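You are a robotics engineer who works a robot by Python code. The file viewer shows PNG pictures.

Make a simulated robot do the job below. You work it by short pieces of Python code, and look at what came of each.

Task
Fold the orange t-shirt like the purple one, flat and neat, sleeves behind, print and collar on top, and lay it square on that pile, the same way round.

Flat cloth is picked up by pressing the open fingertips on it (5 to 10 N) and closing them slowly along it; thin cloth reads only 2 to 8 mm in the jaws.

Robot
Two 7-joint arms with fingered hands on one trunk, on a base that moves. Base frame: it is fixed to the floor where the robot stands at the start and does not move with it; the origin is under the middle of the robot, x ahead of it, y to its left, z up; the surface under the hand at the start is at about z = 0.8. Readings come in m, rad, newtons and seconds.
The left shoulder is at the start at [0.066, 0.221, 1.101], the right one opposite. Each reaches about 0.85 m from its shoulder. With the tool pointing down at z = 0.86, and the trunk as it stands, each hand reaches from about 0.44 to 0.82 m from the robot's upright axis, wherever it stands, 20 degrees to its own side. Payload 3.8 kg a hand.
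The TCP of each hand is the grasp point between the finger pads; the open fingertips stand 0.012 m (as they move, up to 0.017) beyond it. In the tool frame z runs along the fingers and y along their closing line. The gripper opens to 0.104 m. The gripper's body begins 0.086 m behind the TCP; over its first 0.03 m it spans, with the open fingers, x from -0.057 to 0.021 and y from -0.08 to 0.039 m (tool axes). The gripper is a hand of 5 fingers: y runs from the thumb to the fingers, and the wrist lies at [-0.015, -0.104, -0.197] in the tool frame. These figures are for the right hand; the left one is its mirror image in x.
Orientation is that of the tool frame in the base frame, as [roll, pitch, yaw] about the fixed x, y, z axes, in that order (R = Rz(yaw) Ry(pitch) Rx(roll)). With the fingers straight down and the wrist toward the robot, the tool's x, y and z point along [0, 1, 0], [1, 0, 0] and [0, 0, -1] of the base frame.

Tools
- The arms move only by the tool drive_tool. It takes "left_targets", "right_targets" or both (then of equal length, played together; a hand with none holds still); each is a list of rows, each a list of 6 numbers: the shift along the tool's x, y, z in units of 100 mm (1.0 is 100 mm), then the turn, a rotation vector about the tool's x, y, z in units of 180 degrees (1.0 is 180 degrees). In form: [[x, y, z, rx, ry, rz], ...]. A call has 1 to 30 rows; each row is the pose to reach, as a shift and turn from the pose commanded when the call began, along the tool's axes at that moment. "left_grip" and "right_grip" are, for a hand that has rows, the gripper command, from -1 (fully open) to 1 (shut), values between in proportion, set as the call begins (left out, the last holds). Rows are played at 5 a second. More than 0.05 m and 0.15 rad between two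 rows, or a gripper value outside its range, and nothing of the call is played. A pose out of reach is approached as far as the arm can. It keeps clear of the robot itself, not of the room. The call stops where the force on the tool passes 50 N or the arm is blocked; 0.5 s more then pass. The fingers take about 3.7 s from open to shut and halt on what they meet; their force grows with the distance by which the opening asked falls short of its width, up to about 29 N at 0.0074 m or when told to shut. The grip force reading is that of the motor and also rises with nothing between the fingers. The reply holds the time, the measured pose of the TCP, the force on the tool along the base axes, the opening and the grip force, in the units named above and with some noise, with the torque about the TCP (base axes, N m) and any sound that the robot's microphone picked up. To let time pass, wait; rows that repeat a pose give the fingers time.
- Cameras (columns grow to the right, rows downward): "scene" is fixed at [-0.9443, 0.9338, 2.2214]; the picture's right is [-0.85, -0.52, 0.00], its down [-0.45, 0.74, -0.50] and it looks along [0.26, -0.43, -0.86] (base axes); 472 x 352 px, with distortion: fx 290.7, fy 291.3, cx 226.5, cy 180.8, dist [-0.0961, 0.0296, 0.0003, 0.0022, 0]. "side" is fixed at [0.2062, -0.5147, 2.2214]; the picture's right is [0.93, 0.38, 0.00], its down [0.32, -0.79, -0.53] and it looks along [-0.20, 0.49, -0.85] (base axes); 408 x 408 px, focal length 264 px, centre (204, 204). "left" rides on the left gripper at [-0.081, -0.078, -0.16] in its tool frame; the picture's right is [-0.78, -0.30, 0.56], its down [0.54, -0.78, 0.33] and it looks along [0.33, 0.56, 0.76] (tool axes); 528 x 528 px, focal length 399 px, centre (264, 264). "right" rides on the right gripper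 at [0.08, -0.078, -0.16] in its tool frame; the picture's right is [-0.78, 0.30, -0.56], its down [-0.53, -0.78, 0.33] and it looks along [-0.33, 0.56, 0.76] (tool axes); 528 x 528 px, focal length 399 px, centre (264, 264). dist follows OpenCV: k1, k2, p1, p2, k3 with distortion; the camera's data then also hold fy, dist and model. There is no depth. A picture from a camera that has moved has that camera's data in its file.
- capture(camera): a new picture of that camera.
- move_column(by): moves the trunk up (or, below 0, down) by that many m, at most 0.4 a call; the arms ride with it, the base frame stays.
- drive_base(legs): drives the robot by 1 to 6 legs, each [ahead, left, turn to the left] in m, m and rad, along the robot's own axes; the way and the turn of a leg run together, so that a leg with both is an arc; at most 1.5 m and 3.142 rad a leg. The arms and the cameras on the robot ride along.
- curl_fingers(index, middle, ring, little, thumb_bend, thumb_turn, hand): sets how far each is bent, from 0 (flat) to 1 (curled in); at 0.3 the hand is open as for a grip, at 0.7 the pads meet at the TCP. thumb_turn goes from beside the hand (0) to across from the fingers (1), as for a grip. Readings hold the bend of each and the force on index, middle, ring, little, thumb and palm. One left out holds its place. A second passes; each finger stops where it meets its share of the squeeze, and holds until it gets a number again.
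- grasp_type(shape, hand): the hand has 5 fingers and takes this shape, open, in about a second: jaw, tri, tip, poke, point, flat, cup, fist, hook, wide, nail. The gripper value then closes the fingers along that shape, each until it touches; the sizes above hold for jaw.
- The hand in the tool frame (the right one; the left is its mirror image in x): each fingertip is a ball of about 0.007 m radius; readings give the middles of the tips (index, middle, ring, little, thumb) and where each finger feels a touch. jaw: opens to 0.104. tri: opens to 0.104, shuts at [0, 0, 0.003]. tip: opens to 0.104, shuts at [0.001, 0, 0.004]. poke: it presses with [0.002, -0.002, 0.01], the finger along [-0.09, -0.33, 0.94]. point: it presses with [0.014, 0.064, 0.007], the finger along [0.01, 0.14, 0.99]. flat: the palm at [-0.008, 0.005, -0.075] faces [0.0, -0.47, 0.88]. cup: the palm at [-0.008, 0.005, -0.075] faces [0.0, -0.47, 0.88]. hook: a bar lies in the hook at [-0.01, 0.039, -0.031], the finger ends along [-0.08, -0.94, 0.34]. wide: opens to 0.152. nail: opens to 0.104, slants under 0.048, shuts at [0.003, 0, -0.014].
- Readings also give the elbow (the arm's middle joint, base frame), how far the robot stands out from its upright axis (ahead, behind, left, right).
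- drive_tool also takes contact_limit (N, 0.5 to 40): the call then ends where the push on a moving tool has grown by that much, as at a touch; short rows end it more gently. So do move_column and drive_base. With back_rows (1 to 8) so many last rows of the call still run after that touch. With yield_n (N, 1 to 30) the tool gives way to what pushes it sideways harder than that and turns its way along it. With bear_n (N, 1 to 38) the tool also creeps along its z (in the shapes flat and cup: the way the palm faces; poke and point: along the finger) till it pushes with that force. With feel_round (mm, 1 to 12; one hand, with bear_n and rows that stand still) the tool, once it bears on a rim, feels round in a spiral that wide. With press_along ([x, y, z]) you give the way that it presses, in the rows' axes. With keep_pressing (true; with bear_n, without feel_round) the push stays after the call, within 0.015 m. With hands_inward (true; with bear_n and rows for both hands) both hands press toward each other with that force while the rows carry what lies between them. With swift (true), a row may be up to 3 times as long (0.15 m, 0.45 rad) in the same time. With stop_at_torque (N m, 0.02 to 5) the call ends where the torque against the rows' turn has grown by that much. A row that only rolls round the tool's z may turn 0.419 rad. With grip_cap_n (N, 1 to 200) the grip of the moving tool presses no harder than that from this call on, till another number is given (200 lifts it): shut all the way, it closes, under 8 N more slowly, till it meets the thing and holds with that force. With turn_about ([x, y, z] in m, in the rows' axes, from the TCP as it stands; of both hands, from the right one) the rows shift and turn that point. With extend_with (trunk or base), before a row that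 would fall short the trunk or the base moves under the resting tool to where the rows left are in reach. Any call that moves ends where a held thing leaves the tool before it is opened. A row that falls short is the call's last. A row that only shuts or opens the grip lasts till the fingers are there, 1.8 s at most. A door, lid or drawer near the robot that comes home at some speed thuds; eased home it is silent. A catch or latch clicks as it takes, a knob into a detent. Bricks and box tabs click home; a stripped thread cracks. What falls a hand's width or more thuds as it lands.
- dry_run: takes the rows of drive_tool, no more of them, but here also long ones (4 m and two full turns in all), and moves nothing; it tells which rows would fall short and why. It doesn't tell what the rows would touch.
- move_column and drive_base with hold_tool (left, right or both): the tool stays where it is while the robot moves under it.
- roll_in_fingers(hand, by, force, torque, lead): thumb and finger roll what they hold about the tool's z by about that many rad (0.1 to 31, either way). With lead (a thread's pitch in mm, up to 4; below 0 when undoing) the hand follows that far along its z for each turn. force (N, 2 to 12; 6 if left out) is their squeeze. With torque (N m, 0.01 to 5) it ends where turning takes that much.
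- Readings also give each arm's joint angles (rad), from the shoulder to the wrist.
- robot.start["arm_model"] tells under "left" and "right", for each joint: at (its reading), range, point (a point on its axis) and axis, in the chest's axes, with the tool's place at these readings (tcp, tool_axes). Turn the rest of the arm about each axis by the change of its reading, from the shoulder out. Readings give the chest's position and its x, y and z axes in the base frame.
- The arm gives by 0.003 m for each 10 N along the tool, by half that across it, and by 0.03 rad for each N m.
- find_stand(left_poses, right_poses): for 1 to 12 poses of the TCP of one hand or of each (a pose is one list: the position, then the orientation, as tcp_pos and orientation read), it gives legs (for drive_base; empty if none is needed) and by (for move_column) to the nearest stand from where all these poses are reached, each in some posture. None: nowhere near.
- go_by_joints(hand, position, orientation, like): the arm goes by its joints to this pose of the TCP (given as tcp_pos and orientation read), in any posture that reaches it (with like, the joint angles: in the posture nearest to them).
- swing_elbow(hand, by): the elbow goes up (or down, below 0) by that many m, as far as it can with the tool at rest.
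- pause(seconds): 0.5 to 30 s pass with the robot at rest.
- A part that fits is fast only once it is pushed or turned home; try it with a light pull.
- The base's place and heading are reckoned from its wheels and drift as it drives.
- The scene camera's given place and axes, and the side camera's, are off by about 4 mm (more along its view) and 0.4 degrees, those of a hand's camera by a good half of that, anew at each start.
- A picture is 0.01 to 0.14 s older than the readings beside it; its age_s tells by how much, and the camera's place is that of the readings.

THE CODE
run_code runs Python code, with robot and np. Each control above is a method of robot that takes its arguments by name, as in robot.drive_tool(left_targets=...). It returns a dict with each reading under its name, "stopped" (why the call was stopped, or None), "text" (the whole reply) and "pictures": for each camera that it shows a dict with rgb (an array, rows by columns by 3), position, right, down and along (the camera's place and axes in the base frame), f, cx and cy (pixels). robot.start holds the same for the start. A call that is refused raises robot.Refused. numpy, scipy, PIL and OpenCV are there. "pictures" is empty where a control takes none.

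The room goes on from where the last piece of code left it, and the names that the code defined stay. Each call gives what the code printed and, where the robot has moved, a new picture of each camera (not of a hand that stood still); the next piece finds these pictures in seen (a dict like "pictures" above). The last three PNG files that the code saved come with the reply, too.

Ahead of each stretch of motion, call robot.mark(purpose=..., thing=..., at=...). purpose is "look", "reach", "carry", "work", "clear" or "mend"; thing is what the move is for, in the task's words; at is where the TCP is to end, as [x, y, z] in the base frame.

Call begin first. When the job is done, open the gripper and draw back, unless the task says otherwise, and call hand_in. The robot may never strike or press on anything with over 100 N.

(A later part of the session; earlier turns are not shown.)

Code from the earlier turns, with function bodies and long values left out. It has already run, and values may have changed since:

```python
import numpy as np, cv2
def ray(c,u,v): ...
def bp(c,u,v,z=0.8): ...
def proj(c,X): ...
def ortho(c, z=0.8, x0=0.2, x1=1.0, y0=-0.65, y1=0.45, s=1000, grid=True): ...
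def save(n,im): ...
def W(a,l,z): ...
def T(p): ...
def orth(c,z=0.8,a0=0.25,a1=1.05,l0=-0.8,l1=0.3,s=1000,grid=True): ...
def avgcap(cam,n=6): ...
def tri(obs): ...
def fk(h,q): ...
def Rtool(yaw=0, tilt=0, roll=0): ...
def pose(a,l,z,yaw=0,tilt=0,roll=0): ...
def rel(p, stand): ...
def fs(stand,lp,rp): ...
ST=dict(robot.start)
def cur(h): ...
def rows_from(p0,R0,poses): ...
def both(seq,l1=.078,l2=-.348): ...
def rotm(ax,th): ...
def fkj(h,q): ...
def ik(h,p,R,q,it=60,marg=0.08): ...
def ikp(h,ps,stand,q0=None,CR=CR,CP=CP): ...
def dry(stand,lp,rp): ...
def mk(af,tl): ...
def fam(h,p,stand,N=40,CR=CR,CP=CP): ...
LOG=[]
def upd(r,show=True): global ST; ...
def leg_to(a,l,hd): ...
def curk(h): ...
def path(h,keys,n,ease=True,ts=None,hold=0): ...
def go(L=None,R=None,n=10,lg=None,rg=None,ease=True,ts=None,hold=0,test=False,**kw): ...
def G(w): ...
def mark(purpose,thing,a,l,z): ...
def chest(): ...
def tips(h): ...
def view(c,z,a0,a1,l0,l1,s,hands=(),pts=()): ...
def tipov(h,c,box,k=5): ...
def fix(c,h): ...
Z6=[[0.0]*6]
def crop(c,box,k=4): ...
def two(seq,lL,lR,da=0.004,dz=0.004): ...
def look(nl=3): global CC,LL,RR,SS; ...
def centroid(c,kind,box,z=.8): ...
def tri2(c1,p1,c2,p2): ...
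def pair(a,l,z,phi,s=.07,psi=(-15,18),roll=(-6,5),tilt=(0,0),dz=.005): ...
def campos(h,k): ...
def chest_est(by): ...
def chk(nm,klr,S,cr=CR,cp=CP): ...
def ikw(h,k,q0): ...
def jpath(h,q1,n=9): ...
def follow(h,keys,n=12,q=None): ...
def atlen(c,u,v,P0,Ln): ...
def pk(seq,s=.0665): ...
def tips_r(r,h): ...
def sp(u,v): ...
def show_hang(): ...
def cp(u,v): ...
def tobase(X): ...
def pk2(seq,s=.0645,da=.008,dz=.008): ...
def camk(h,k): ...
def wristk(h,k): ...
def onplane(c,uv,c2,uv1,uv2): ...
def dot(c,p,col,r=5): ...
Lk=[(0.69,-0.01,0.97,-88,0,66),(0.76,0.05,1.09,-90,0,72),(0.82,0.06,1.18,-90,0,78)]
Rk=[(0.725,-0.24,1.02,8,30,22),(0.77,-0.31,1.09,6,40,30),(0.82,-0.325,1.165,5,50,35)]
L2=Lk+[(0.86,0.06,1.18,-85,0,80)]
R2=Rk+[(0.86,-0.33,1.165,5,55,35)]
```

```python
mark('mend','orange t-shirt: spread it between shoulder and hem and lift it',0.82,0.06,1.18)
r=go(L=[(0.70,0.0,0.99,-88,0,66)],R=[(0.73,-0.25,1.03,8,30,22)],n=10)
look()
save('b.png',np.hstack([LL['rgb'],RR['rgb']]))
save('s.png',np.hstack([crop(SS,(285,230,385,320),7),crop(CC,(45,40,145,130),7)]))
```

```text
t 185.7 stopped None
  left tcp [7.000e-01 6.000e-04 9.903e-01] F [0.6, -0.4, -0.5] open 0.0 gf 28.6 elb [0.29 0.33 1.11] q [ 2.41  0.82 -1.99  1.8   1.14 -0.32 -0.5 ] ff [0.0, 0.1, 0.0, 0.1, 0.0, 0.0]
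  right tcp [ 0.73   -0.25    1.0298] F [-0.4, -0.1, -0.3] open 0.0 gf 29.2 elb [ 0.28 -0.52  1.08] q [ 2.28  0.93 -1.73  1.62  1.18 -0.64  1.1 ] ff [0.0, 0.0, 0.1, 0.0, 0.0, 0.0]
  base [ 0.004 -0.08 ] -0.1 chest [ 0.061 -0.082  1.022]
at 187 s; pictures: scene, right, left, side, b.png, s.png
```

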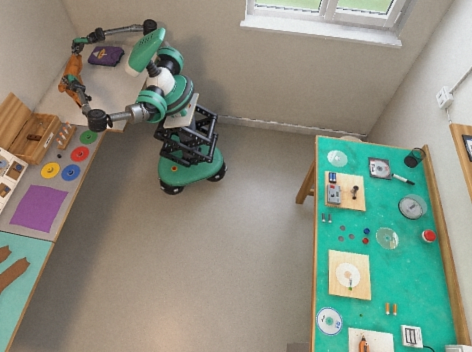

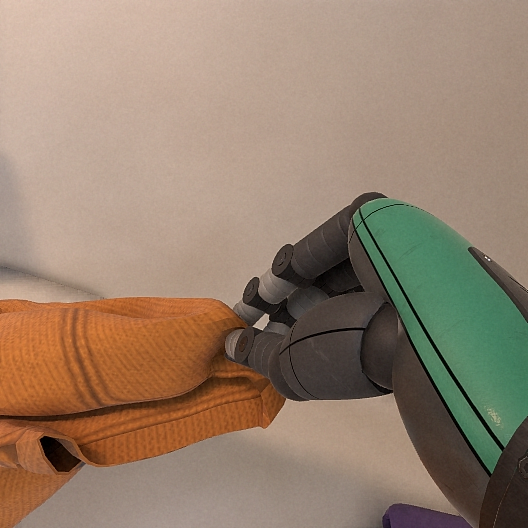

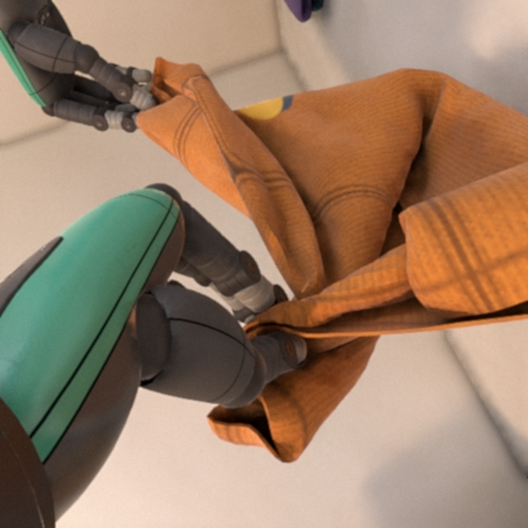

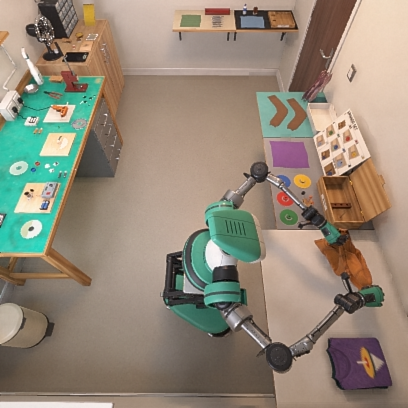

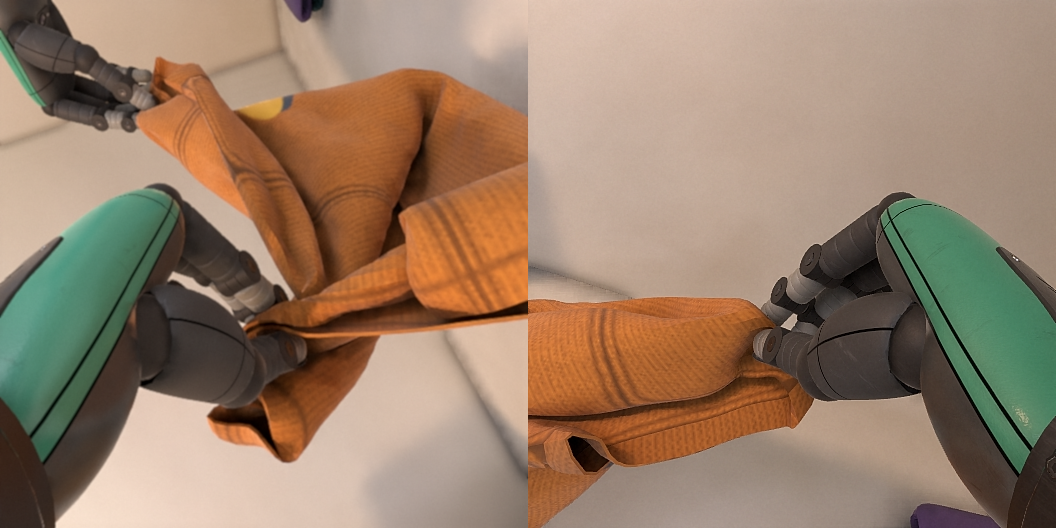

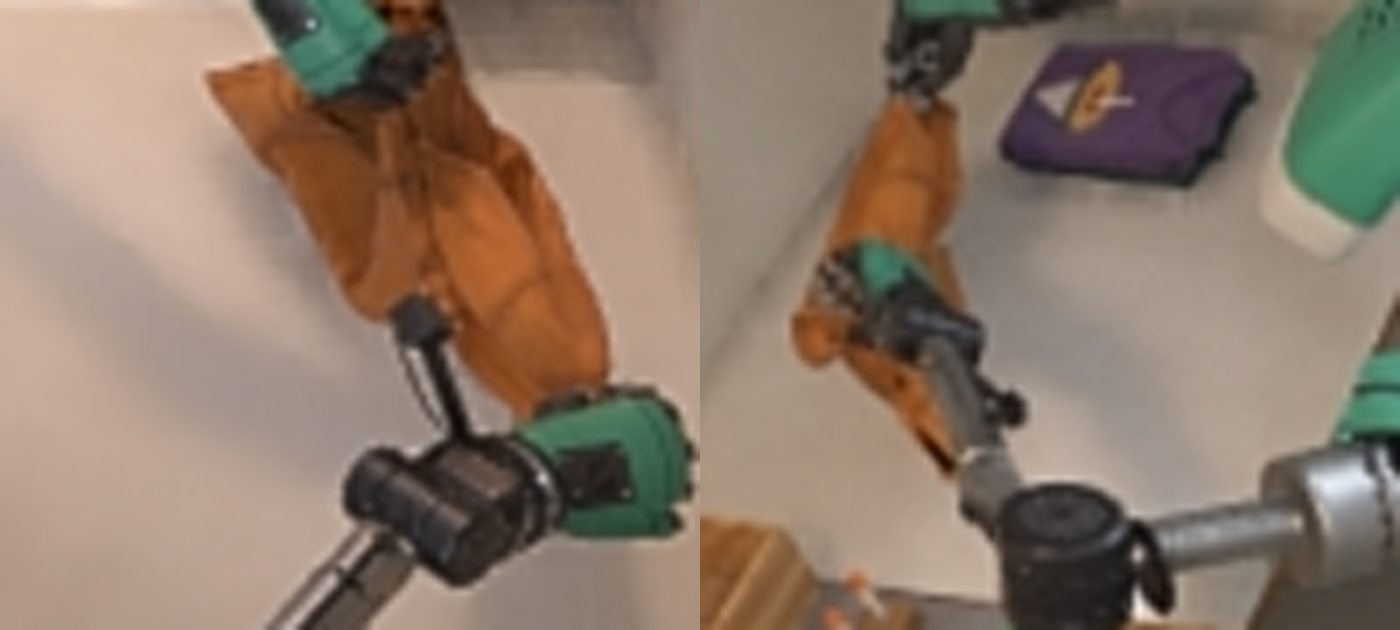

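```python
LL=fix(avgcap('left',6),'left')
save('b.png',crop(LL,(120,40,440,380),3.4))
save('c.png',crop(RR,(0,280,300,528),3.5))
```

```text
at 187 s; pictures: b.png, c.png
```

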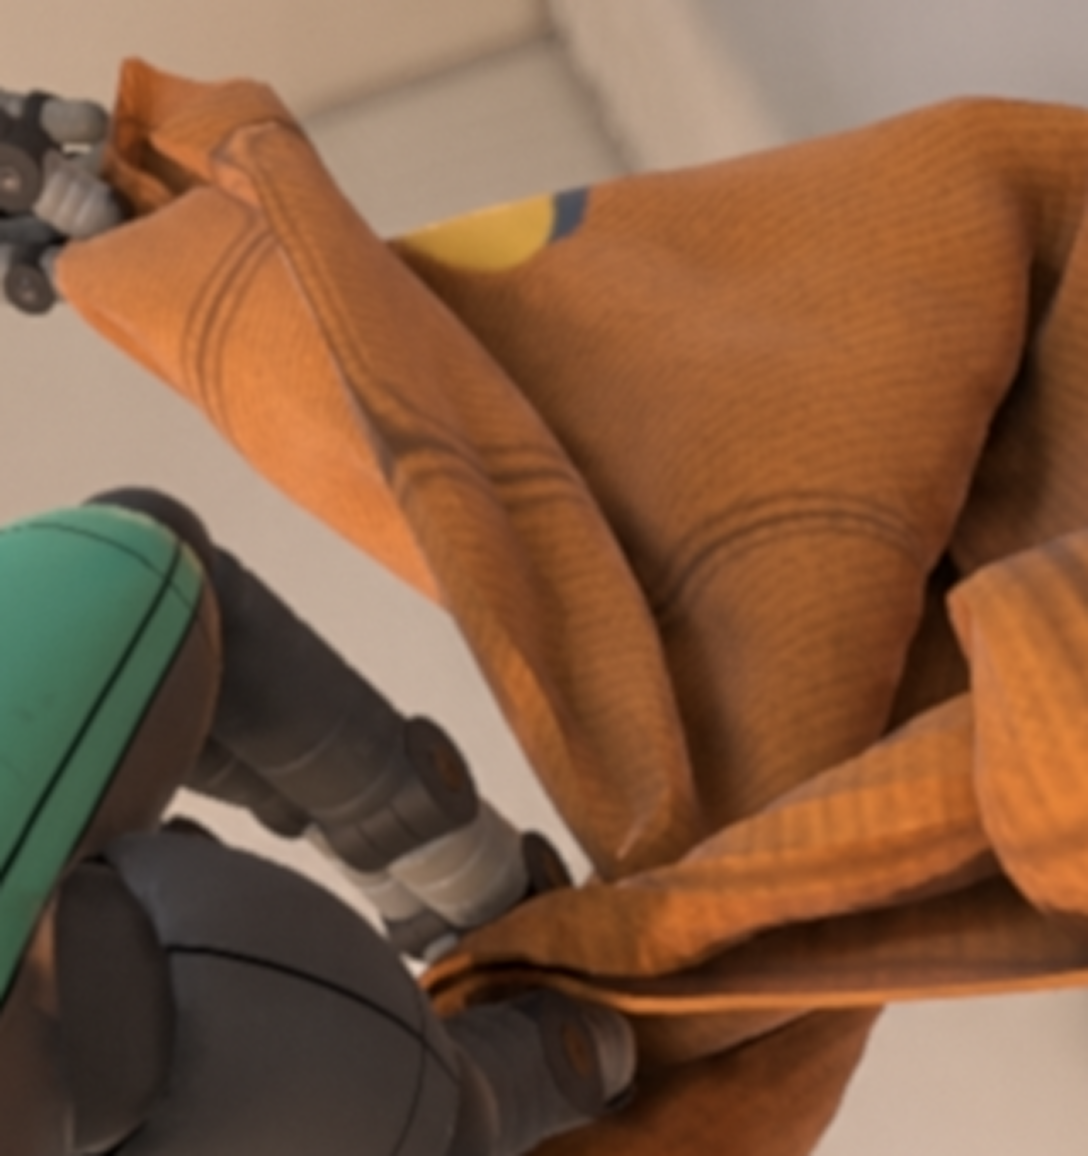

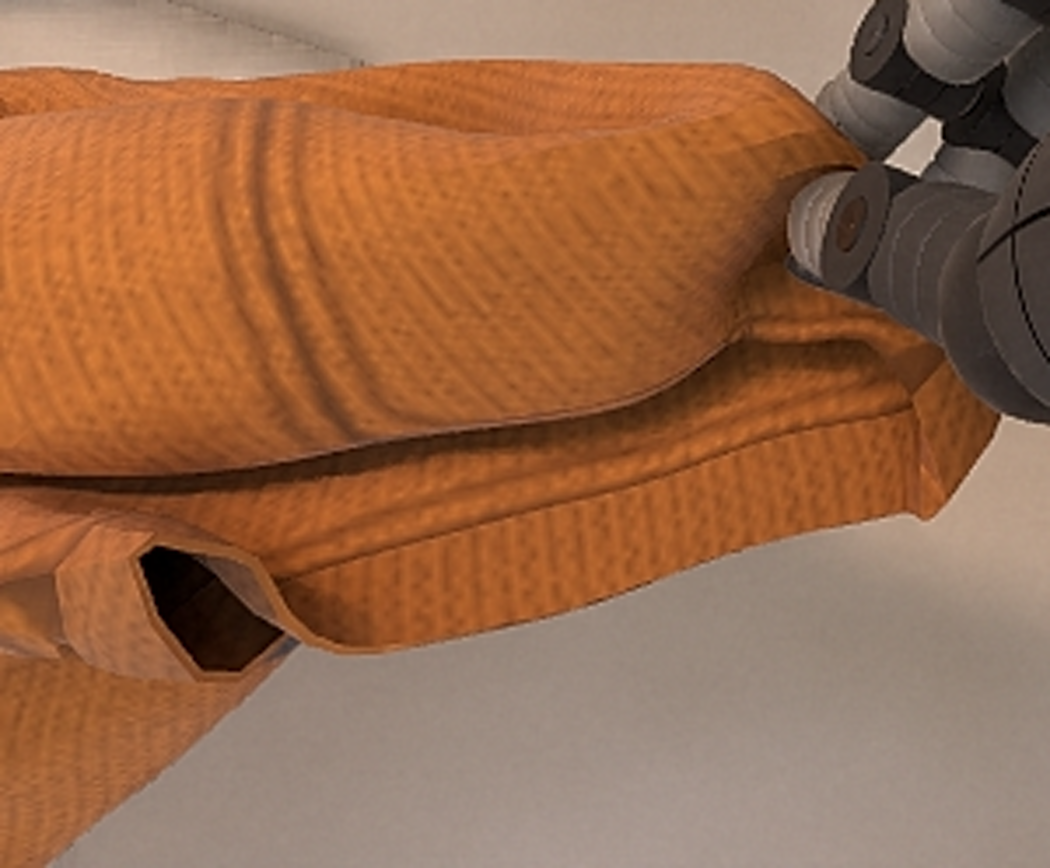

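```python
mark('mend','orange t-shirt: draw the caught sleeve tip out of the left pinch',0.74,-0.32,1.04)
r=go(L=[(0.715,0.05,1.01,-95,0,68)],R=[(0.745,-0.31,1.04,8,32,24)],n=12,ease=False,contact_limit=4)
look()
save('b.png',np.hstack([LL['rgb'],RR['rgb']]))
```

```text
t 188.9 stopped stopped in row 9 (left hand): the force on the tool changed by as much as was asked; the commanded pose now lies on the row's line, as far along as the tool got
  left tcp [0.7088 0.0264 1.0017] F [1.9, -3.1, 0.2] open 0.0 gf 29.4 elb [0.28 0.35 1.1 ] q [ 2.41  0.88 -2.    1.74  1.74 -0.25 -1.17] ff [0.0, 0.1, 0.1, 0.0, 0.1, 0.0]
  right tcp [ 0.7387 -0.2831  1.0361] F [-1.5, 2.3, -1.0] open 0.0 gf 28.6 elb [ 0.27 -0.53  1.07] q [ 2.26  0.98 -1.71  1.58  1.25 -0.6   0.99] ff [0.0, 0.0, 0.0, 0.0, 0.0, 0.0]
  base [ 0.004 -0.08 ] -0.1 chest [ 0.061 -0.082  1.022]
at 190 s; pictures: scene, right, left, side, b.png
```

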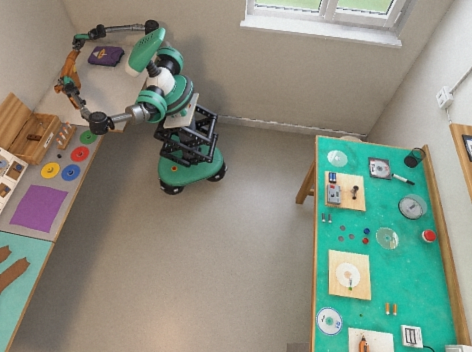

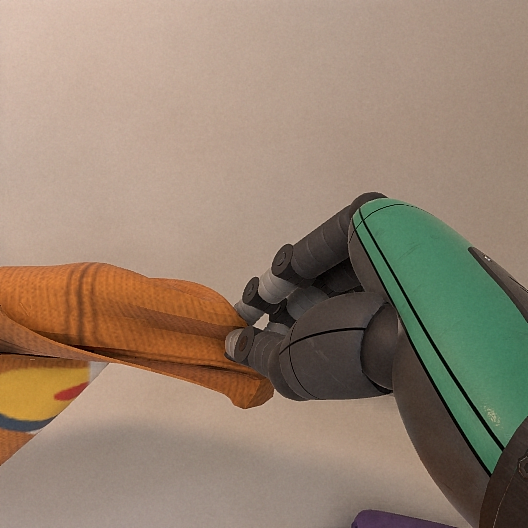

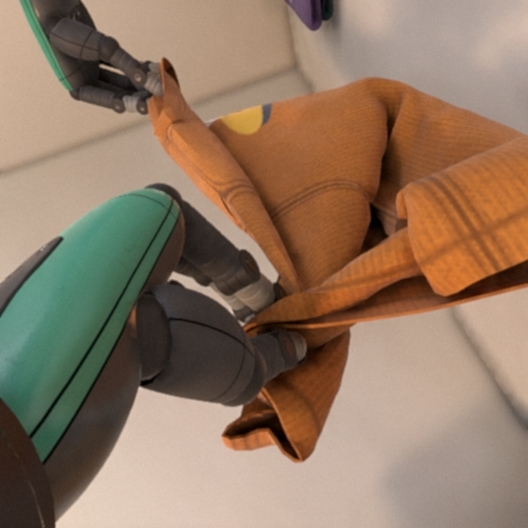

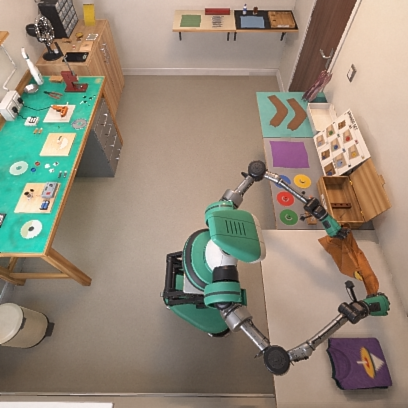

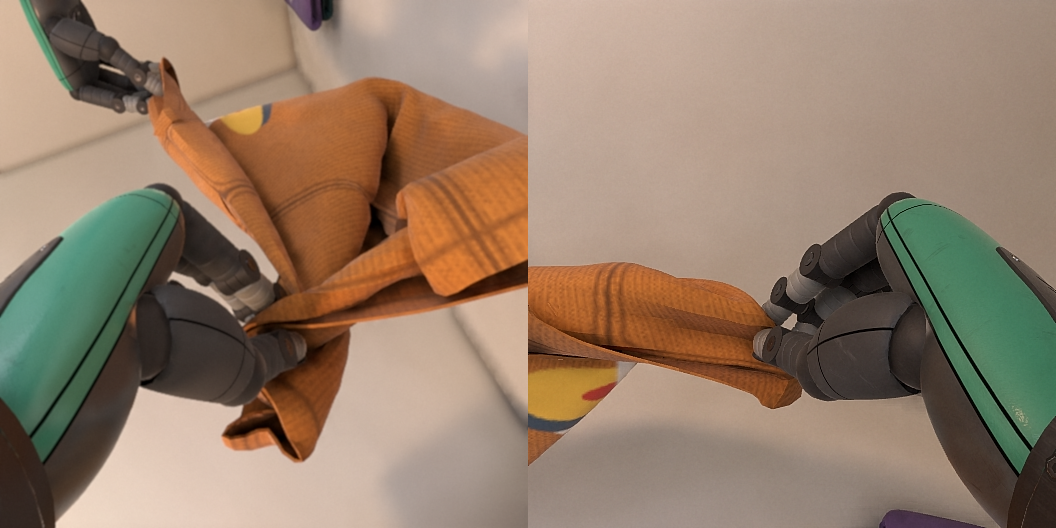

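```python
r=upd(robot.drive_tool(left_targets=Z6*3,left_grip=1,grip_cap_n=5))
look()
save('b.png',crop(LL,(120,40,528,480),2.4))
```

```text
t 190.8 stopped None
  left tcp [0.7087 0.0265 1.0017] F [1.7, -2.9, 0.2] open 0.0 gf 5.6 elb [0.28 0.35 1.1 ] q [ 2.41  0.88 -2.    1.74  1.74 -0.25 -1.17] ff [0.0, 0.0, 0.0, 0.0, 0.0, 0.0]
  right tcp [ 0.7387 -0.2833  1.0361] F [-1.5, 2.1, -1.1] open 0.0 gf 29.2 elb [ 0.27 -0.53  1.07] q [ 2.26  0.98 -1.71  1.58  1.25 -0.6   0.99] ff [0.0, 0.1, 0.1, 0.1, 0.0, 0.0]
  base [ 0.004 -0.08 ] -0.1 chest [ 0.061 -0.082  1.022]
at 191 s; pictures: scene, side, b.png
```

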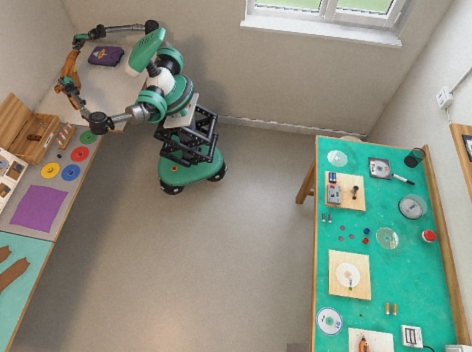

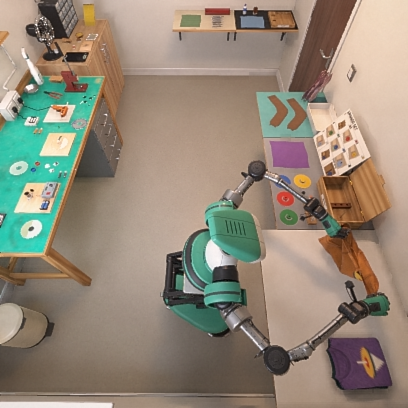

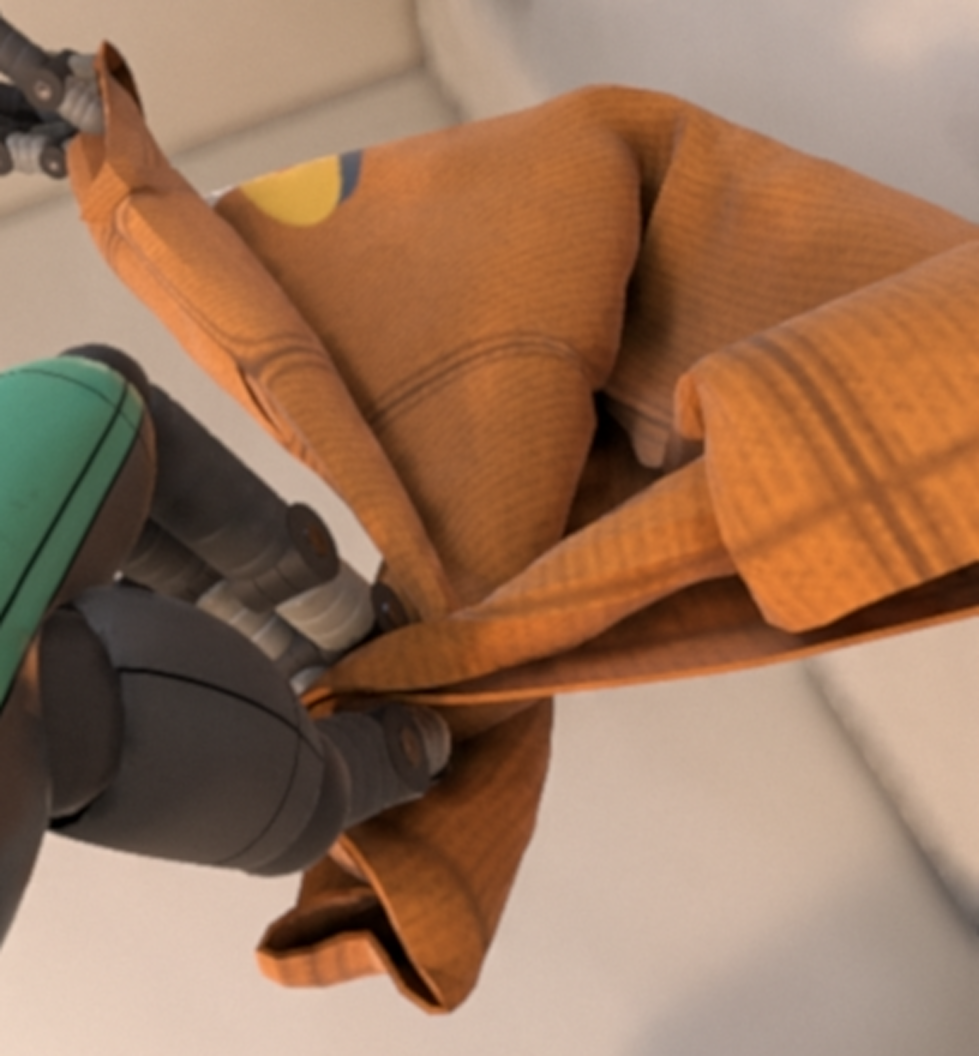

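```python
r=upd(robot.drive_tool(left_targets=Z6*2,left_grip=1,grip_cap_n=3.5))
if np.linalg.norm(ST['right_ft_force'])>1.6:
    r=go(R=[(0.742,-0.303,1.038,8,32,24)],n=6,ease=False,contact_limit=4)
look()
save('b.png',crop(LL,(120,40,528,480),2.4))
```

```text
t 191.9 stopped None
  left tcp [0.7087 0.0265 1.0017] F [1.6, -2.9, 0.2] open 0.0 gf 3.8 elb [0.28 0.35 1.1 ] q [ 2.41  0.88 -2.    1.74  1.74 -0.25 -1.17] ff [0.0, 0.1, 0.0, 0.1, 0.0, 0.0]
  right tcp [ 0.7387 -0.2833  1.0362] F [-1.5, 2.1, -0.9] open 0.0 gf 29.1 elb [ 0.27 -0.53  1.07] q [ 2.26  0.98 -1.71  1.58  1.25 -0.6   0.99] ff [0.0, 0.0, 0.0, 0.0, 0.0, 0.0]
  base [ 0.004 -0.08 ] -0.1 chest [ 0.061 -0.082  1.022]
t 193.9 stopped None
  left tcp [0.7084 0.0255 1.0023] F [3.1, -5.4, 0.7] open 0.0 gf 3.7 elb [0.28 0.35 1.1 ] q [ 2.41  0.88 -2.    1.74  1.74 -0.25 -1.17] ff [0.0, 0.0, 0.0, 0.0, 0.0, 0.0]
  right tcp [ 0.7414 -0.3008  1.0372] F [-3.1, 4.5, -1.2] open 0.0 gf 28.6 elb [ 0.27 -0.53  1.07] q [ 2.24  1.   -1.7   1.56  1.28 -0.57  0.95] ff [0.1, 0.0, 0.0, 0.0, 0.0, 0.0]
  base [ 0.004 -0.08 ] -0.1 chest [ 0.061 -0.082  1.022]
at 194 s; pictures: scene, right, side, b.png
```

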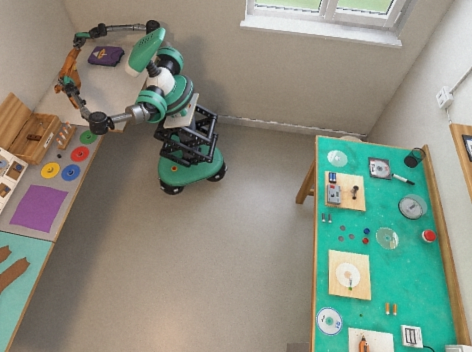

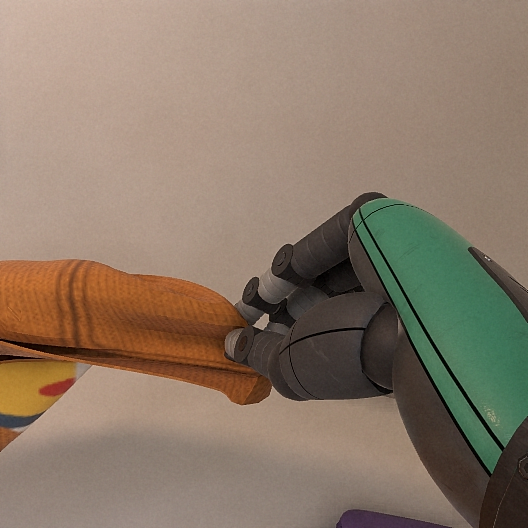

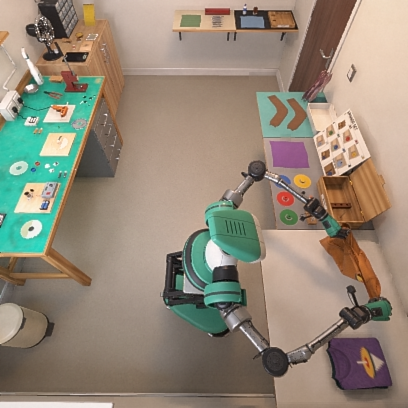

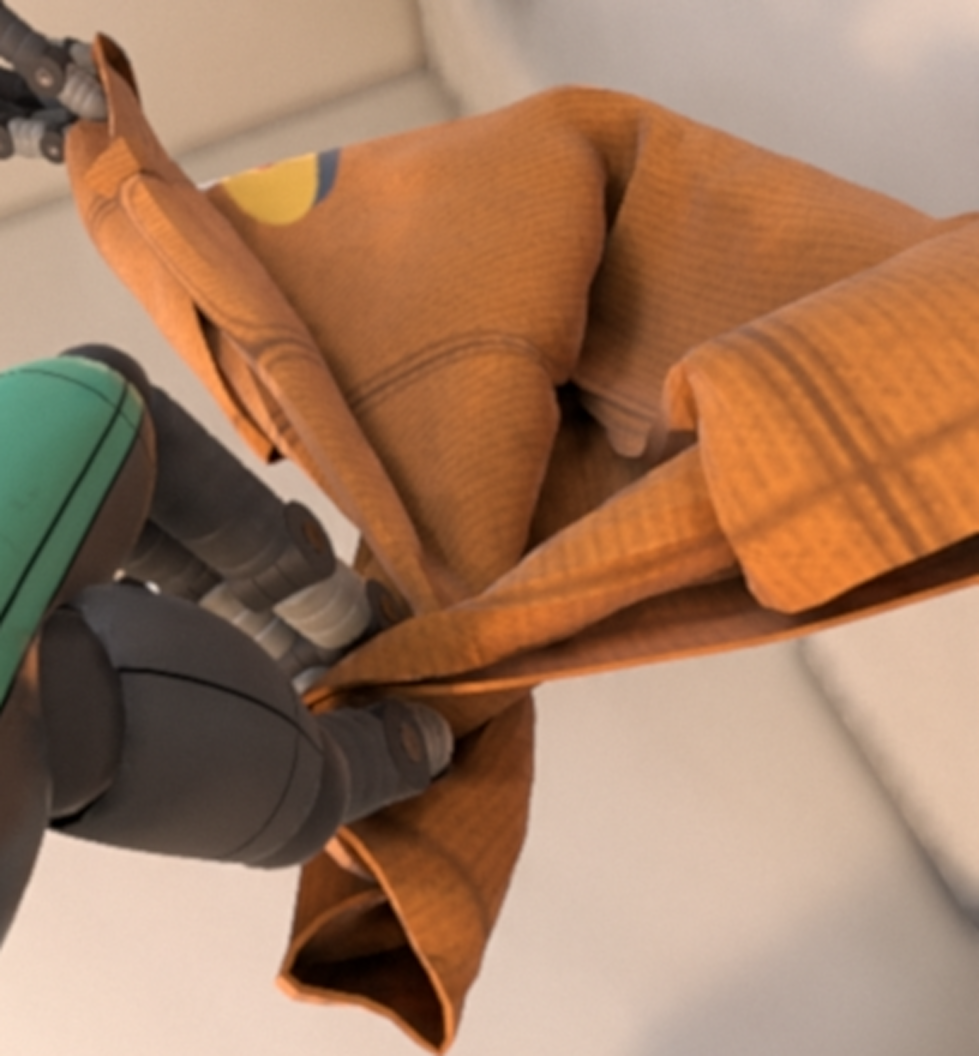

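```python
r=upd(robot.drive_tool(left_targets=Z6*3,left_grip=1,grip_cap_n=1.5))
look()
save('b.png',crop(LL,(120,40,528,480),2.4))
```

```text
t 194.9 stopped None
  left tcp [0.7084 0.0255 1.0023] F [3.2, -5.3, 0.7] open 0.0 gf 2.6 elb [0.28 0.35 1.1 ] q [ 2.41  0.88 -2.    1.74  1.74 -0.25 -1.17] ff [0.0, 0.0, 0.0, 0.0, 0.1, 0.0]
  right tcp [ 0.7413 -0.3008  1.0371] F [-3.1, 4.6, -1.3] open 0.0 gf 28.6 elb [ 0.27 -0.53  1.07] q [ 2.24  1.   -1.7   1.56  1.28 -0.57  0.95] ff [0.0, 0.0, 0.1, 0.0, 0.0, 0.0]
  base [ 0.004 -0.08 ] -0.1 chest [ 0.061 -0.082  1.022]
at 195 s; pictures: scene, side, b.png
```

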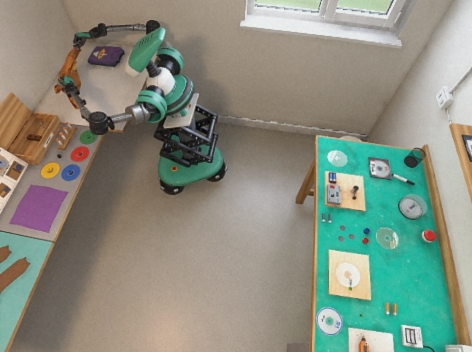

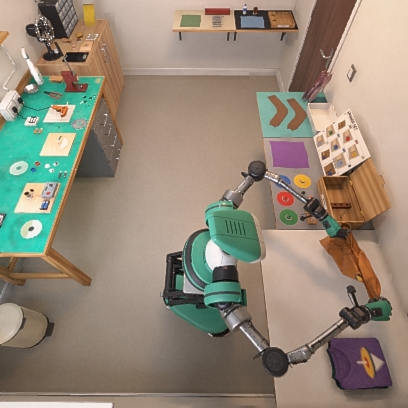

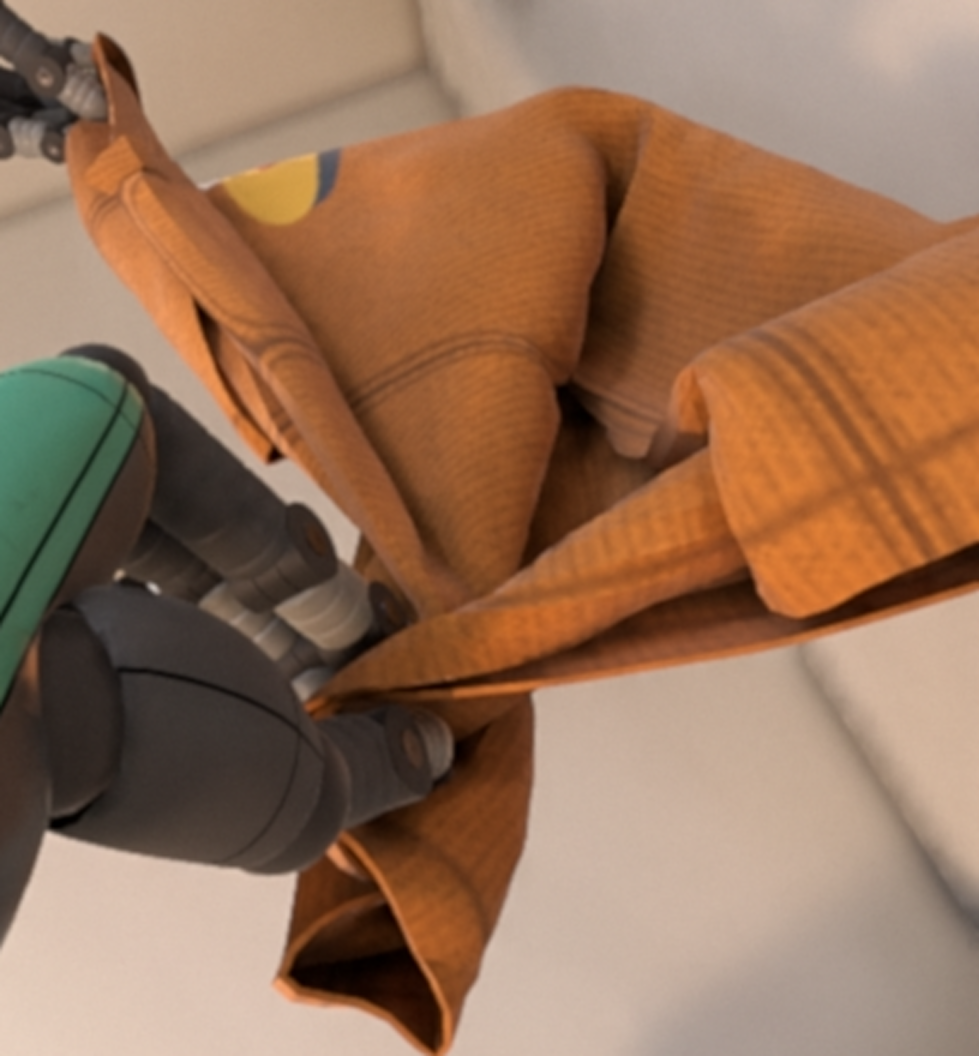

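```python
print(ST['left_bend'],ST['right_bend']);print(np.round(ST['left_fingertips'],4));print(np.round(ST['right_fingertips'],4))
print(LOG[-1]['text'])
LL=fix(avgcap('left',8),'left')
save('b.png',crop(LL,(200,240,340,380),7))
```

```text
[0.63, 0.71, 0.72, 0.72, 0.7, 1.0] [0.66, 0.71, 0.72, 0.72, 0.7, 1.0]
[[-0.0075  0.0082  0.0051]
 [ 0.011   0.0012  0.0046]
 [ 0.0275  0.      0.0006]
 [ 0.0439  0.0014 -0.0119]
 [-0.0019 -0.0112  0.0037]]
[[ 0.0086  0.0102  0.0052]
 [-0.0108  0.0019  0.0044]
 [-0.0271  0.0007  0.0003]
 [-0.0431  0.0016 -0.0119]
 [ 0.004  -0.0059  0.0032]]
time_s: 194.9
left_tcp_pos: [0.6483, 0.2868, 1.0023]
left_orientation: [3.123, -1.178, 0.349]
left_ft_force: [3.2, -5.3, 0.7]
left_mean force: [3.05, -5.37, 0.71]
left_moment: [-0.09, 0.01, 0.03]
left_opening: 0.0
left_gripper_force: 2.6
left_shape: jaw
left_bend: [0.63, 0.71, 0.72, 0.72, 0.7, 1.0]
left_finger forces: [0.0, 0.0, 0.0, 0.0, 0.1, 0.0]
left_fingertips: [[-0.0075, 0.0082, 0.0051], [0.011, 0.0012, 0.0046], [0.0275, 0.0, 0.0006], [0.0439, 0.0014, -0.0119], [-0.0019, -0.0112, 0.0037]]
left_joint angles: [2.414, 0.883, -2.0, 1.737, 1.745, -0.248, -1.169]
left_elbow: [0.1331, 0.428, 1.1019]
right_tcp_pos: [0.8, -0.004, 1.0371]
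right_orientation: [2.58, -0.421, 2.091]
right_ft_force: [-3.1, 4.6, -1.3]
right_mean force: [-3.12, 4.66, -1.31]
right_moment: [0.03, 0.03, 0.07]
right_opening: 0.0
right_gripper_force: 28.6
right_shape: jaw
right_bend: [0.66, 0.71, 0.72, 0.72, 0.7, 1.0]
right_finger forces: [0.0, 0.0, 0.1, 0.0, 0.0, 0.0]
right_fingertips: [[0.0086, 0.0102, 0.0052], [-0.0108, 0.0019, 0.0044], [-0.0271, 0.0007, 0.0003], [-0.0431, 0.0016, -0.0119], [0.004, -0.0059, 0.0032]]
right_joint angles: [2.244, 1.004, -1.696, 1.56, 1.279, -0.572, 0.948]
right_elbow: [0.4482, -0.3951, 1.07]
left joints allow a turn about the tool's z of: [3.491, 0.0]
trunk travel left (down, up): [-0.107, 0.35]
robot x, y, heading: [0.0333, -0.0727, 0.379]
stands out: [0.77, 0.35, 0.51, 0.52]
chest position: [0.0866, -0.0533, 1.0219]
chest axes: [[0.8817, 0.353, -0.3131], [-0.3717, 0.9283, 0.0], [0.2906, 0.1163, 0.9497]]
at 195 s; pictures: b.png
```

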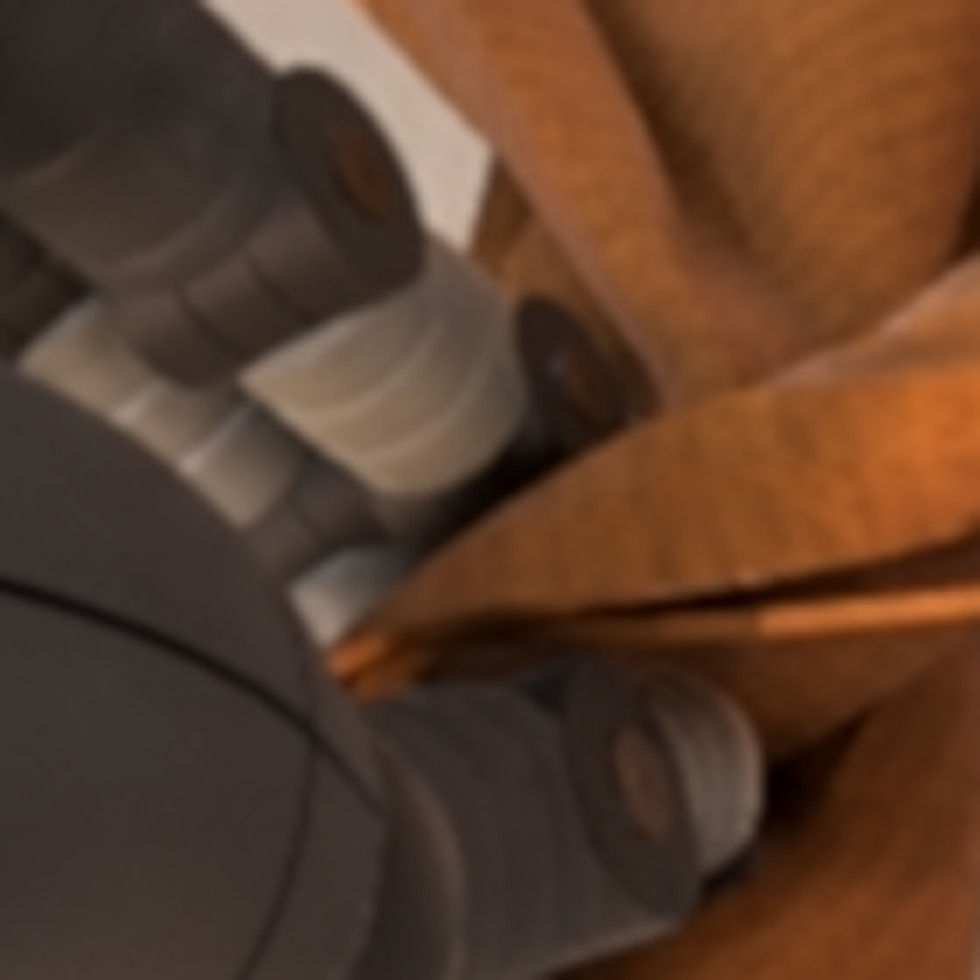

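```python
r=upd(robot.drive_tool(left_targets=Z6*2,left_grip=1,grip_cap_n=200))
print(ST['left_bend']);print(np.round(ST['left_fingertips'],4))
r=upd(robot.curl_fingers(index=0.5,middle=0.8,hand='left'))
print(ST['left_bend']);print(np.round(ST['left_fingertips'],4))
look()
save('b.png',crop(LL,(120,40,528,480),2.4))
```

```text
t 195.8 stopped None
  left tcp [0.7084 0.0257 1.0022] F [3.1, -5.5, 0.3] open 0.0 gf 28.8 elb [0.28 0.35 1.1 ] q [ 2.41  0.88 -2.    1.74  1.75 -0.25 -1.17] ff [0.0, 0.0, 0.0, 0.1, 0.0, 0.0]
  right tcp [ 0.7413 -0.301   1.0371] F [-2.9, 4.4, -1.2] open 0.0 gf 28.8 elb [ 0.27 -0.53  1.07] q [ 2.24  1.   -1.7   1.56  1.28 -0.57  0.95] ff [0.0, 0.0, 0.0, 0.1, 0.0, 0.1]
  base [ 0.004 -0.08 ] -0.1 chest [ 0.061 -0.082  1.022]
[0.64, 0.71, 0.72, 0.72, 0.71, 1.0]
[[-0.0057  0.0087  0.0054]
 [ 0.011   0.0014  0.0038]
 [ 0.0275  0.      0.0006]
 [ 0.0439  0.0014 -0.0119]
 [-0.0037 -0.0071  0.0031]]
t 197.3 stopped None
  left tcp [0.7087 0.0279 1.0015] F [0.4, -0.6, -0.3] open 0.0155 gf 0.1 elb [0.28 0.35 1.1 ] q [ 2.41  0.89 -1.99  1.74  1.75 -0.26 -1.19] ff [0.0, 0.0, 0.0, 0.1, 0.0, 0.0]
  right tcp [ 0.742  -0.3038  1.0379] F [-0.3, -0.1, -0.4] open 0.0 gf 28.6 elb [ 0.27 -0.53  1.07] q [ 2.25  1.01 -1.7   1.56  1.28 -0.57  0.95] ff [0.0, 0.0, 0.0, 0.0, 0.1, 0.1]
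  base [ 0.004 -0.08 ] -0.1 chest [ 0.061 -0.082  1.022]
[0.36, 0.76, 0.72, 0.72, 0.89, 1.0]
[[-0.0055  0.0502  0.0049]
 [ 0.0107 -0.0036 -0.0061]
 [ 0.0275  0.      0.0006]
 [ 0.0439  0.0014 -0.0119]
 [-0.0083  0.0271 -0.0151]]
at 200 s; pictures: scene, left, side, b.png
```

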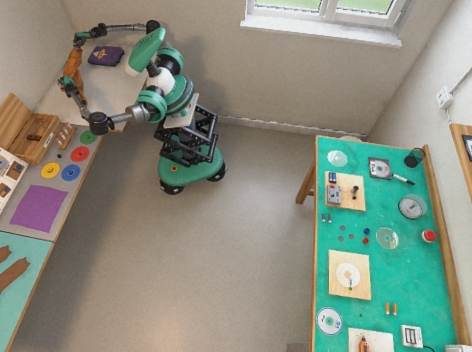

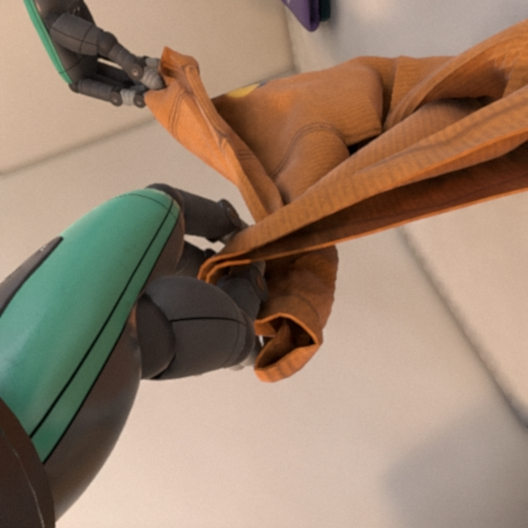

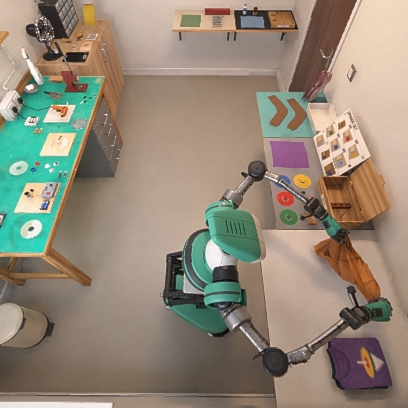

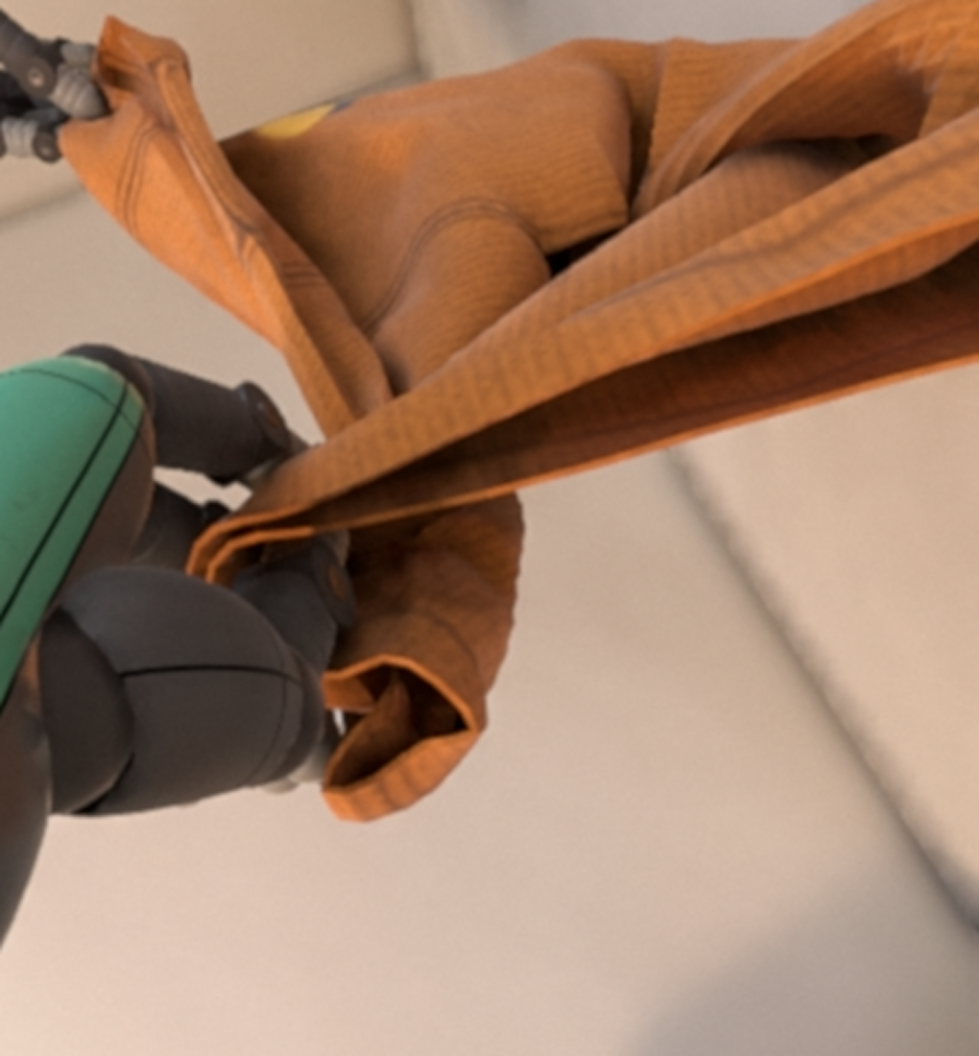

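```python
r=go(R=[(0.748,-0.355,1.045,8,32,24)],n=10,ease=False,contact_limit=3)
print(ST['left_bend'])
look()
save('b.png',crop(LL,(100,20,528,480),2.3))
```

```text
t 202.0 stopped stopped in row 9 (right hand): the force on the tool changed by as much as was asked; the commanded pose now lies on the row's line, as far along as the tool got
  left tcp [0.7088 0.0273 1.0017] F [1.6, -2.4, 0.3] open 0.0096 gf 0.0 elb [0.28 0.35 1.1 ] q [ 2.41  0.88 -1.99  1.74  1.75 -0.26 -1.18] ff [0.1, 0.0, 0.1, 0.0, 0.1, 0.1]
  right tcp [ 0.7467 -0.3416  1.0419] F [-1.3, 1.4, -0.9] open 0.0 gf 29.3 elb [ 0.26 -0.54  1.06] q [ 2.22  1.04 -1.65  1.48  1.44 -0.57  0.73] ff [0.1, 0.1, 0.1, 0.0, 0.0, 0.1]
  base [ 0.004 -0.08 ] -0.1 chest [ 0.061 -0.082  1.022]
[0.44, 0.79, 0.72, 0.72, 0.91, 1.0]
at 203 s; pictures: scene, right, side, b.png
```

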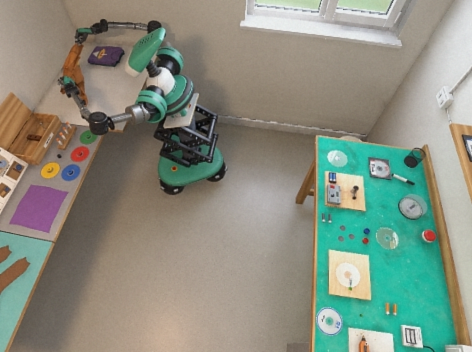

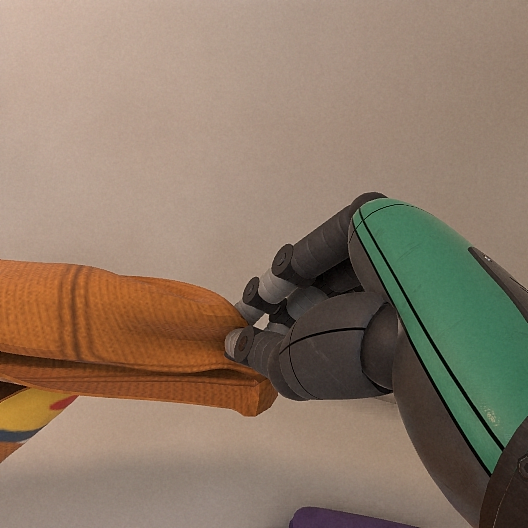

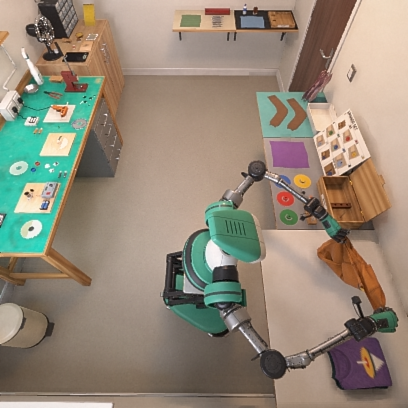

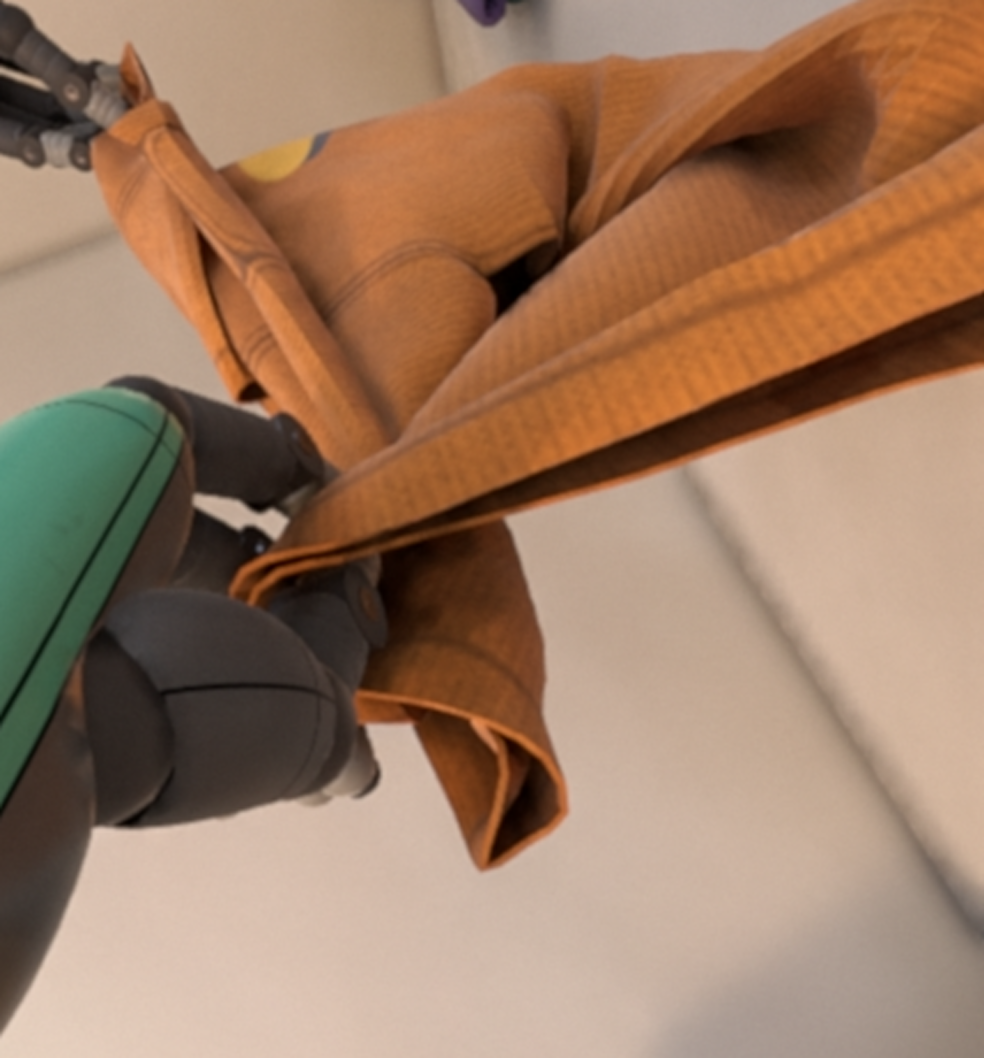

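```python
print(np.round(ST['left_fingertips'],4))
r=upd(robot.curl_fingers(index=0.2,middle=0.8,thumb_bend=0.9,hand='left'))
print(ST['left_bend']);print(np.round(ST['left_fingertips'],4))
look()
save('b.png',crop(LL,(100,20,528,480),2.3))
```

```text
[[-0.0056  0.041   0.0034]
 [ 0.0102 -0.0082 -0.0144]
 [ 0.0275  0.      0.0006]
 [ 0.0439  0.0014 -0.0119]
 [-0.0069  0.0304 -0.0188]]
t 203.8 stopped None
  left tcp [0.7087 0.0278 1.0016] F [0.3, -0.5, 0.0] open 0.0301 gf 0.1 elb [0.28 0.35 1.1 ] q [ 2.41  0.89 -1.99  1.74  1.75 -0.26 -1.19] ff [0.0, 0.0, 0.0, 0.1, 0.1, 0.0]
  right tcp [ 0.7462 -0.342   1.0426] F [0.2, -0.4, -0.5] open 0.0 gf 29.0 elb [ 0.26 -0.54  1.06] q [ 2.22  1.04 -1.65  1.48  1.44 -0.57  0.74] ff [0.0, 0.1, 0.0, 0.0, 0.0, 0.0]
  base [ 0.004 -0.08 ] -0.1 chest [ 0.061 -0.082  1.022]
[0.24, 0.8, 0.72, 0.72, 0.89, 1.0]
[[-0.007   0.0694 -0.0015]
 [ 0.0097 -0.0104 -0.0153]
 [ 0.0275  0.      0.0006]
 [ 0.0439  0.0014 -0.0119]
 [-0.0074  0.0269 -0.0197]]
at 206 s; pictures: scene, left, side, b.png
```

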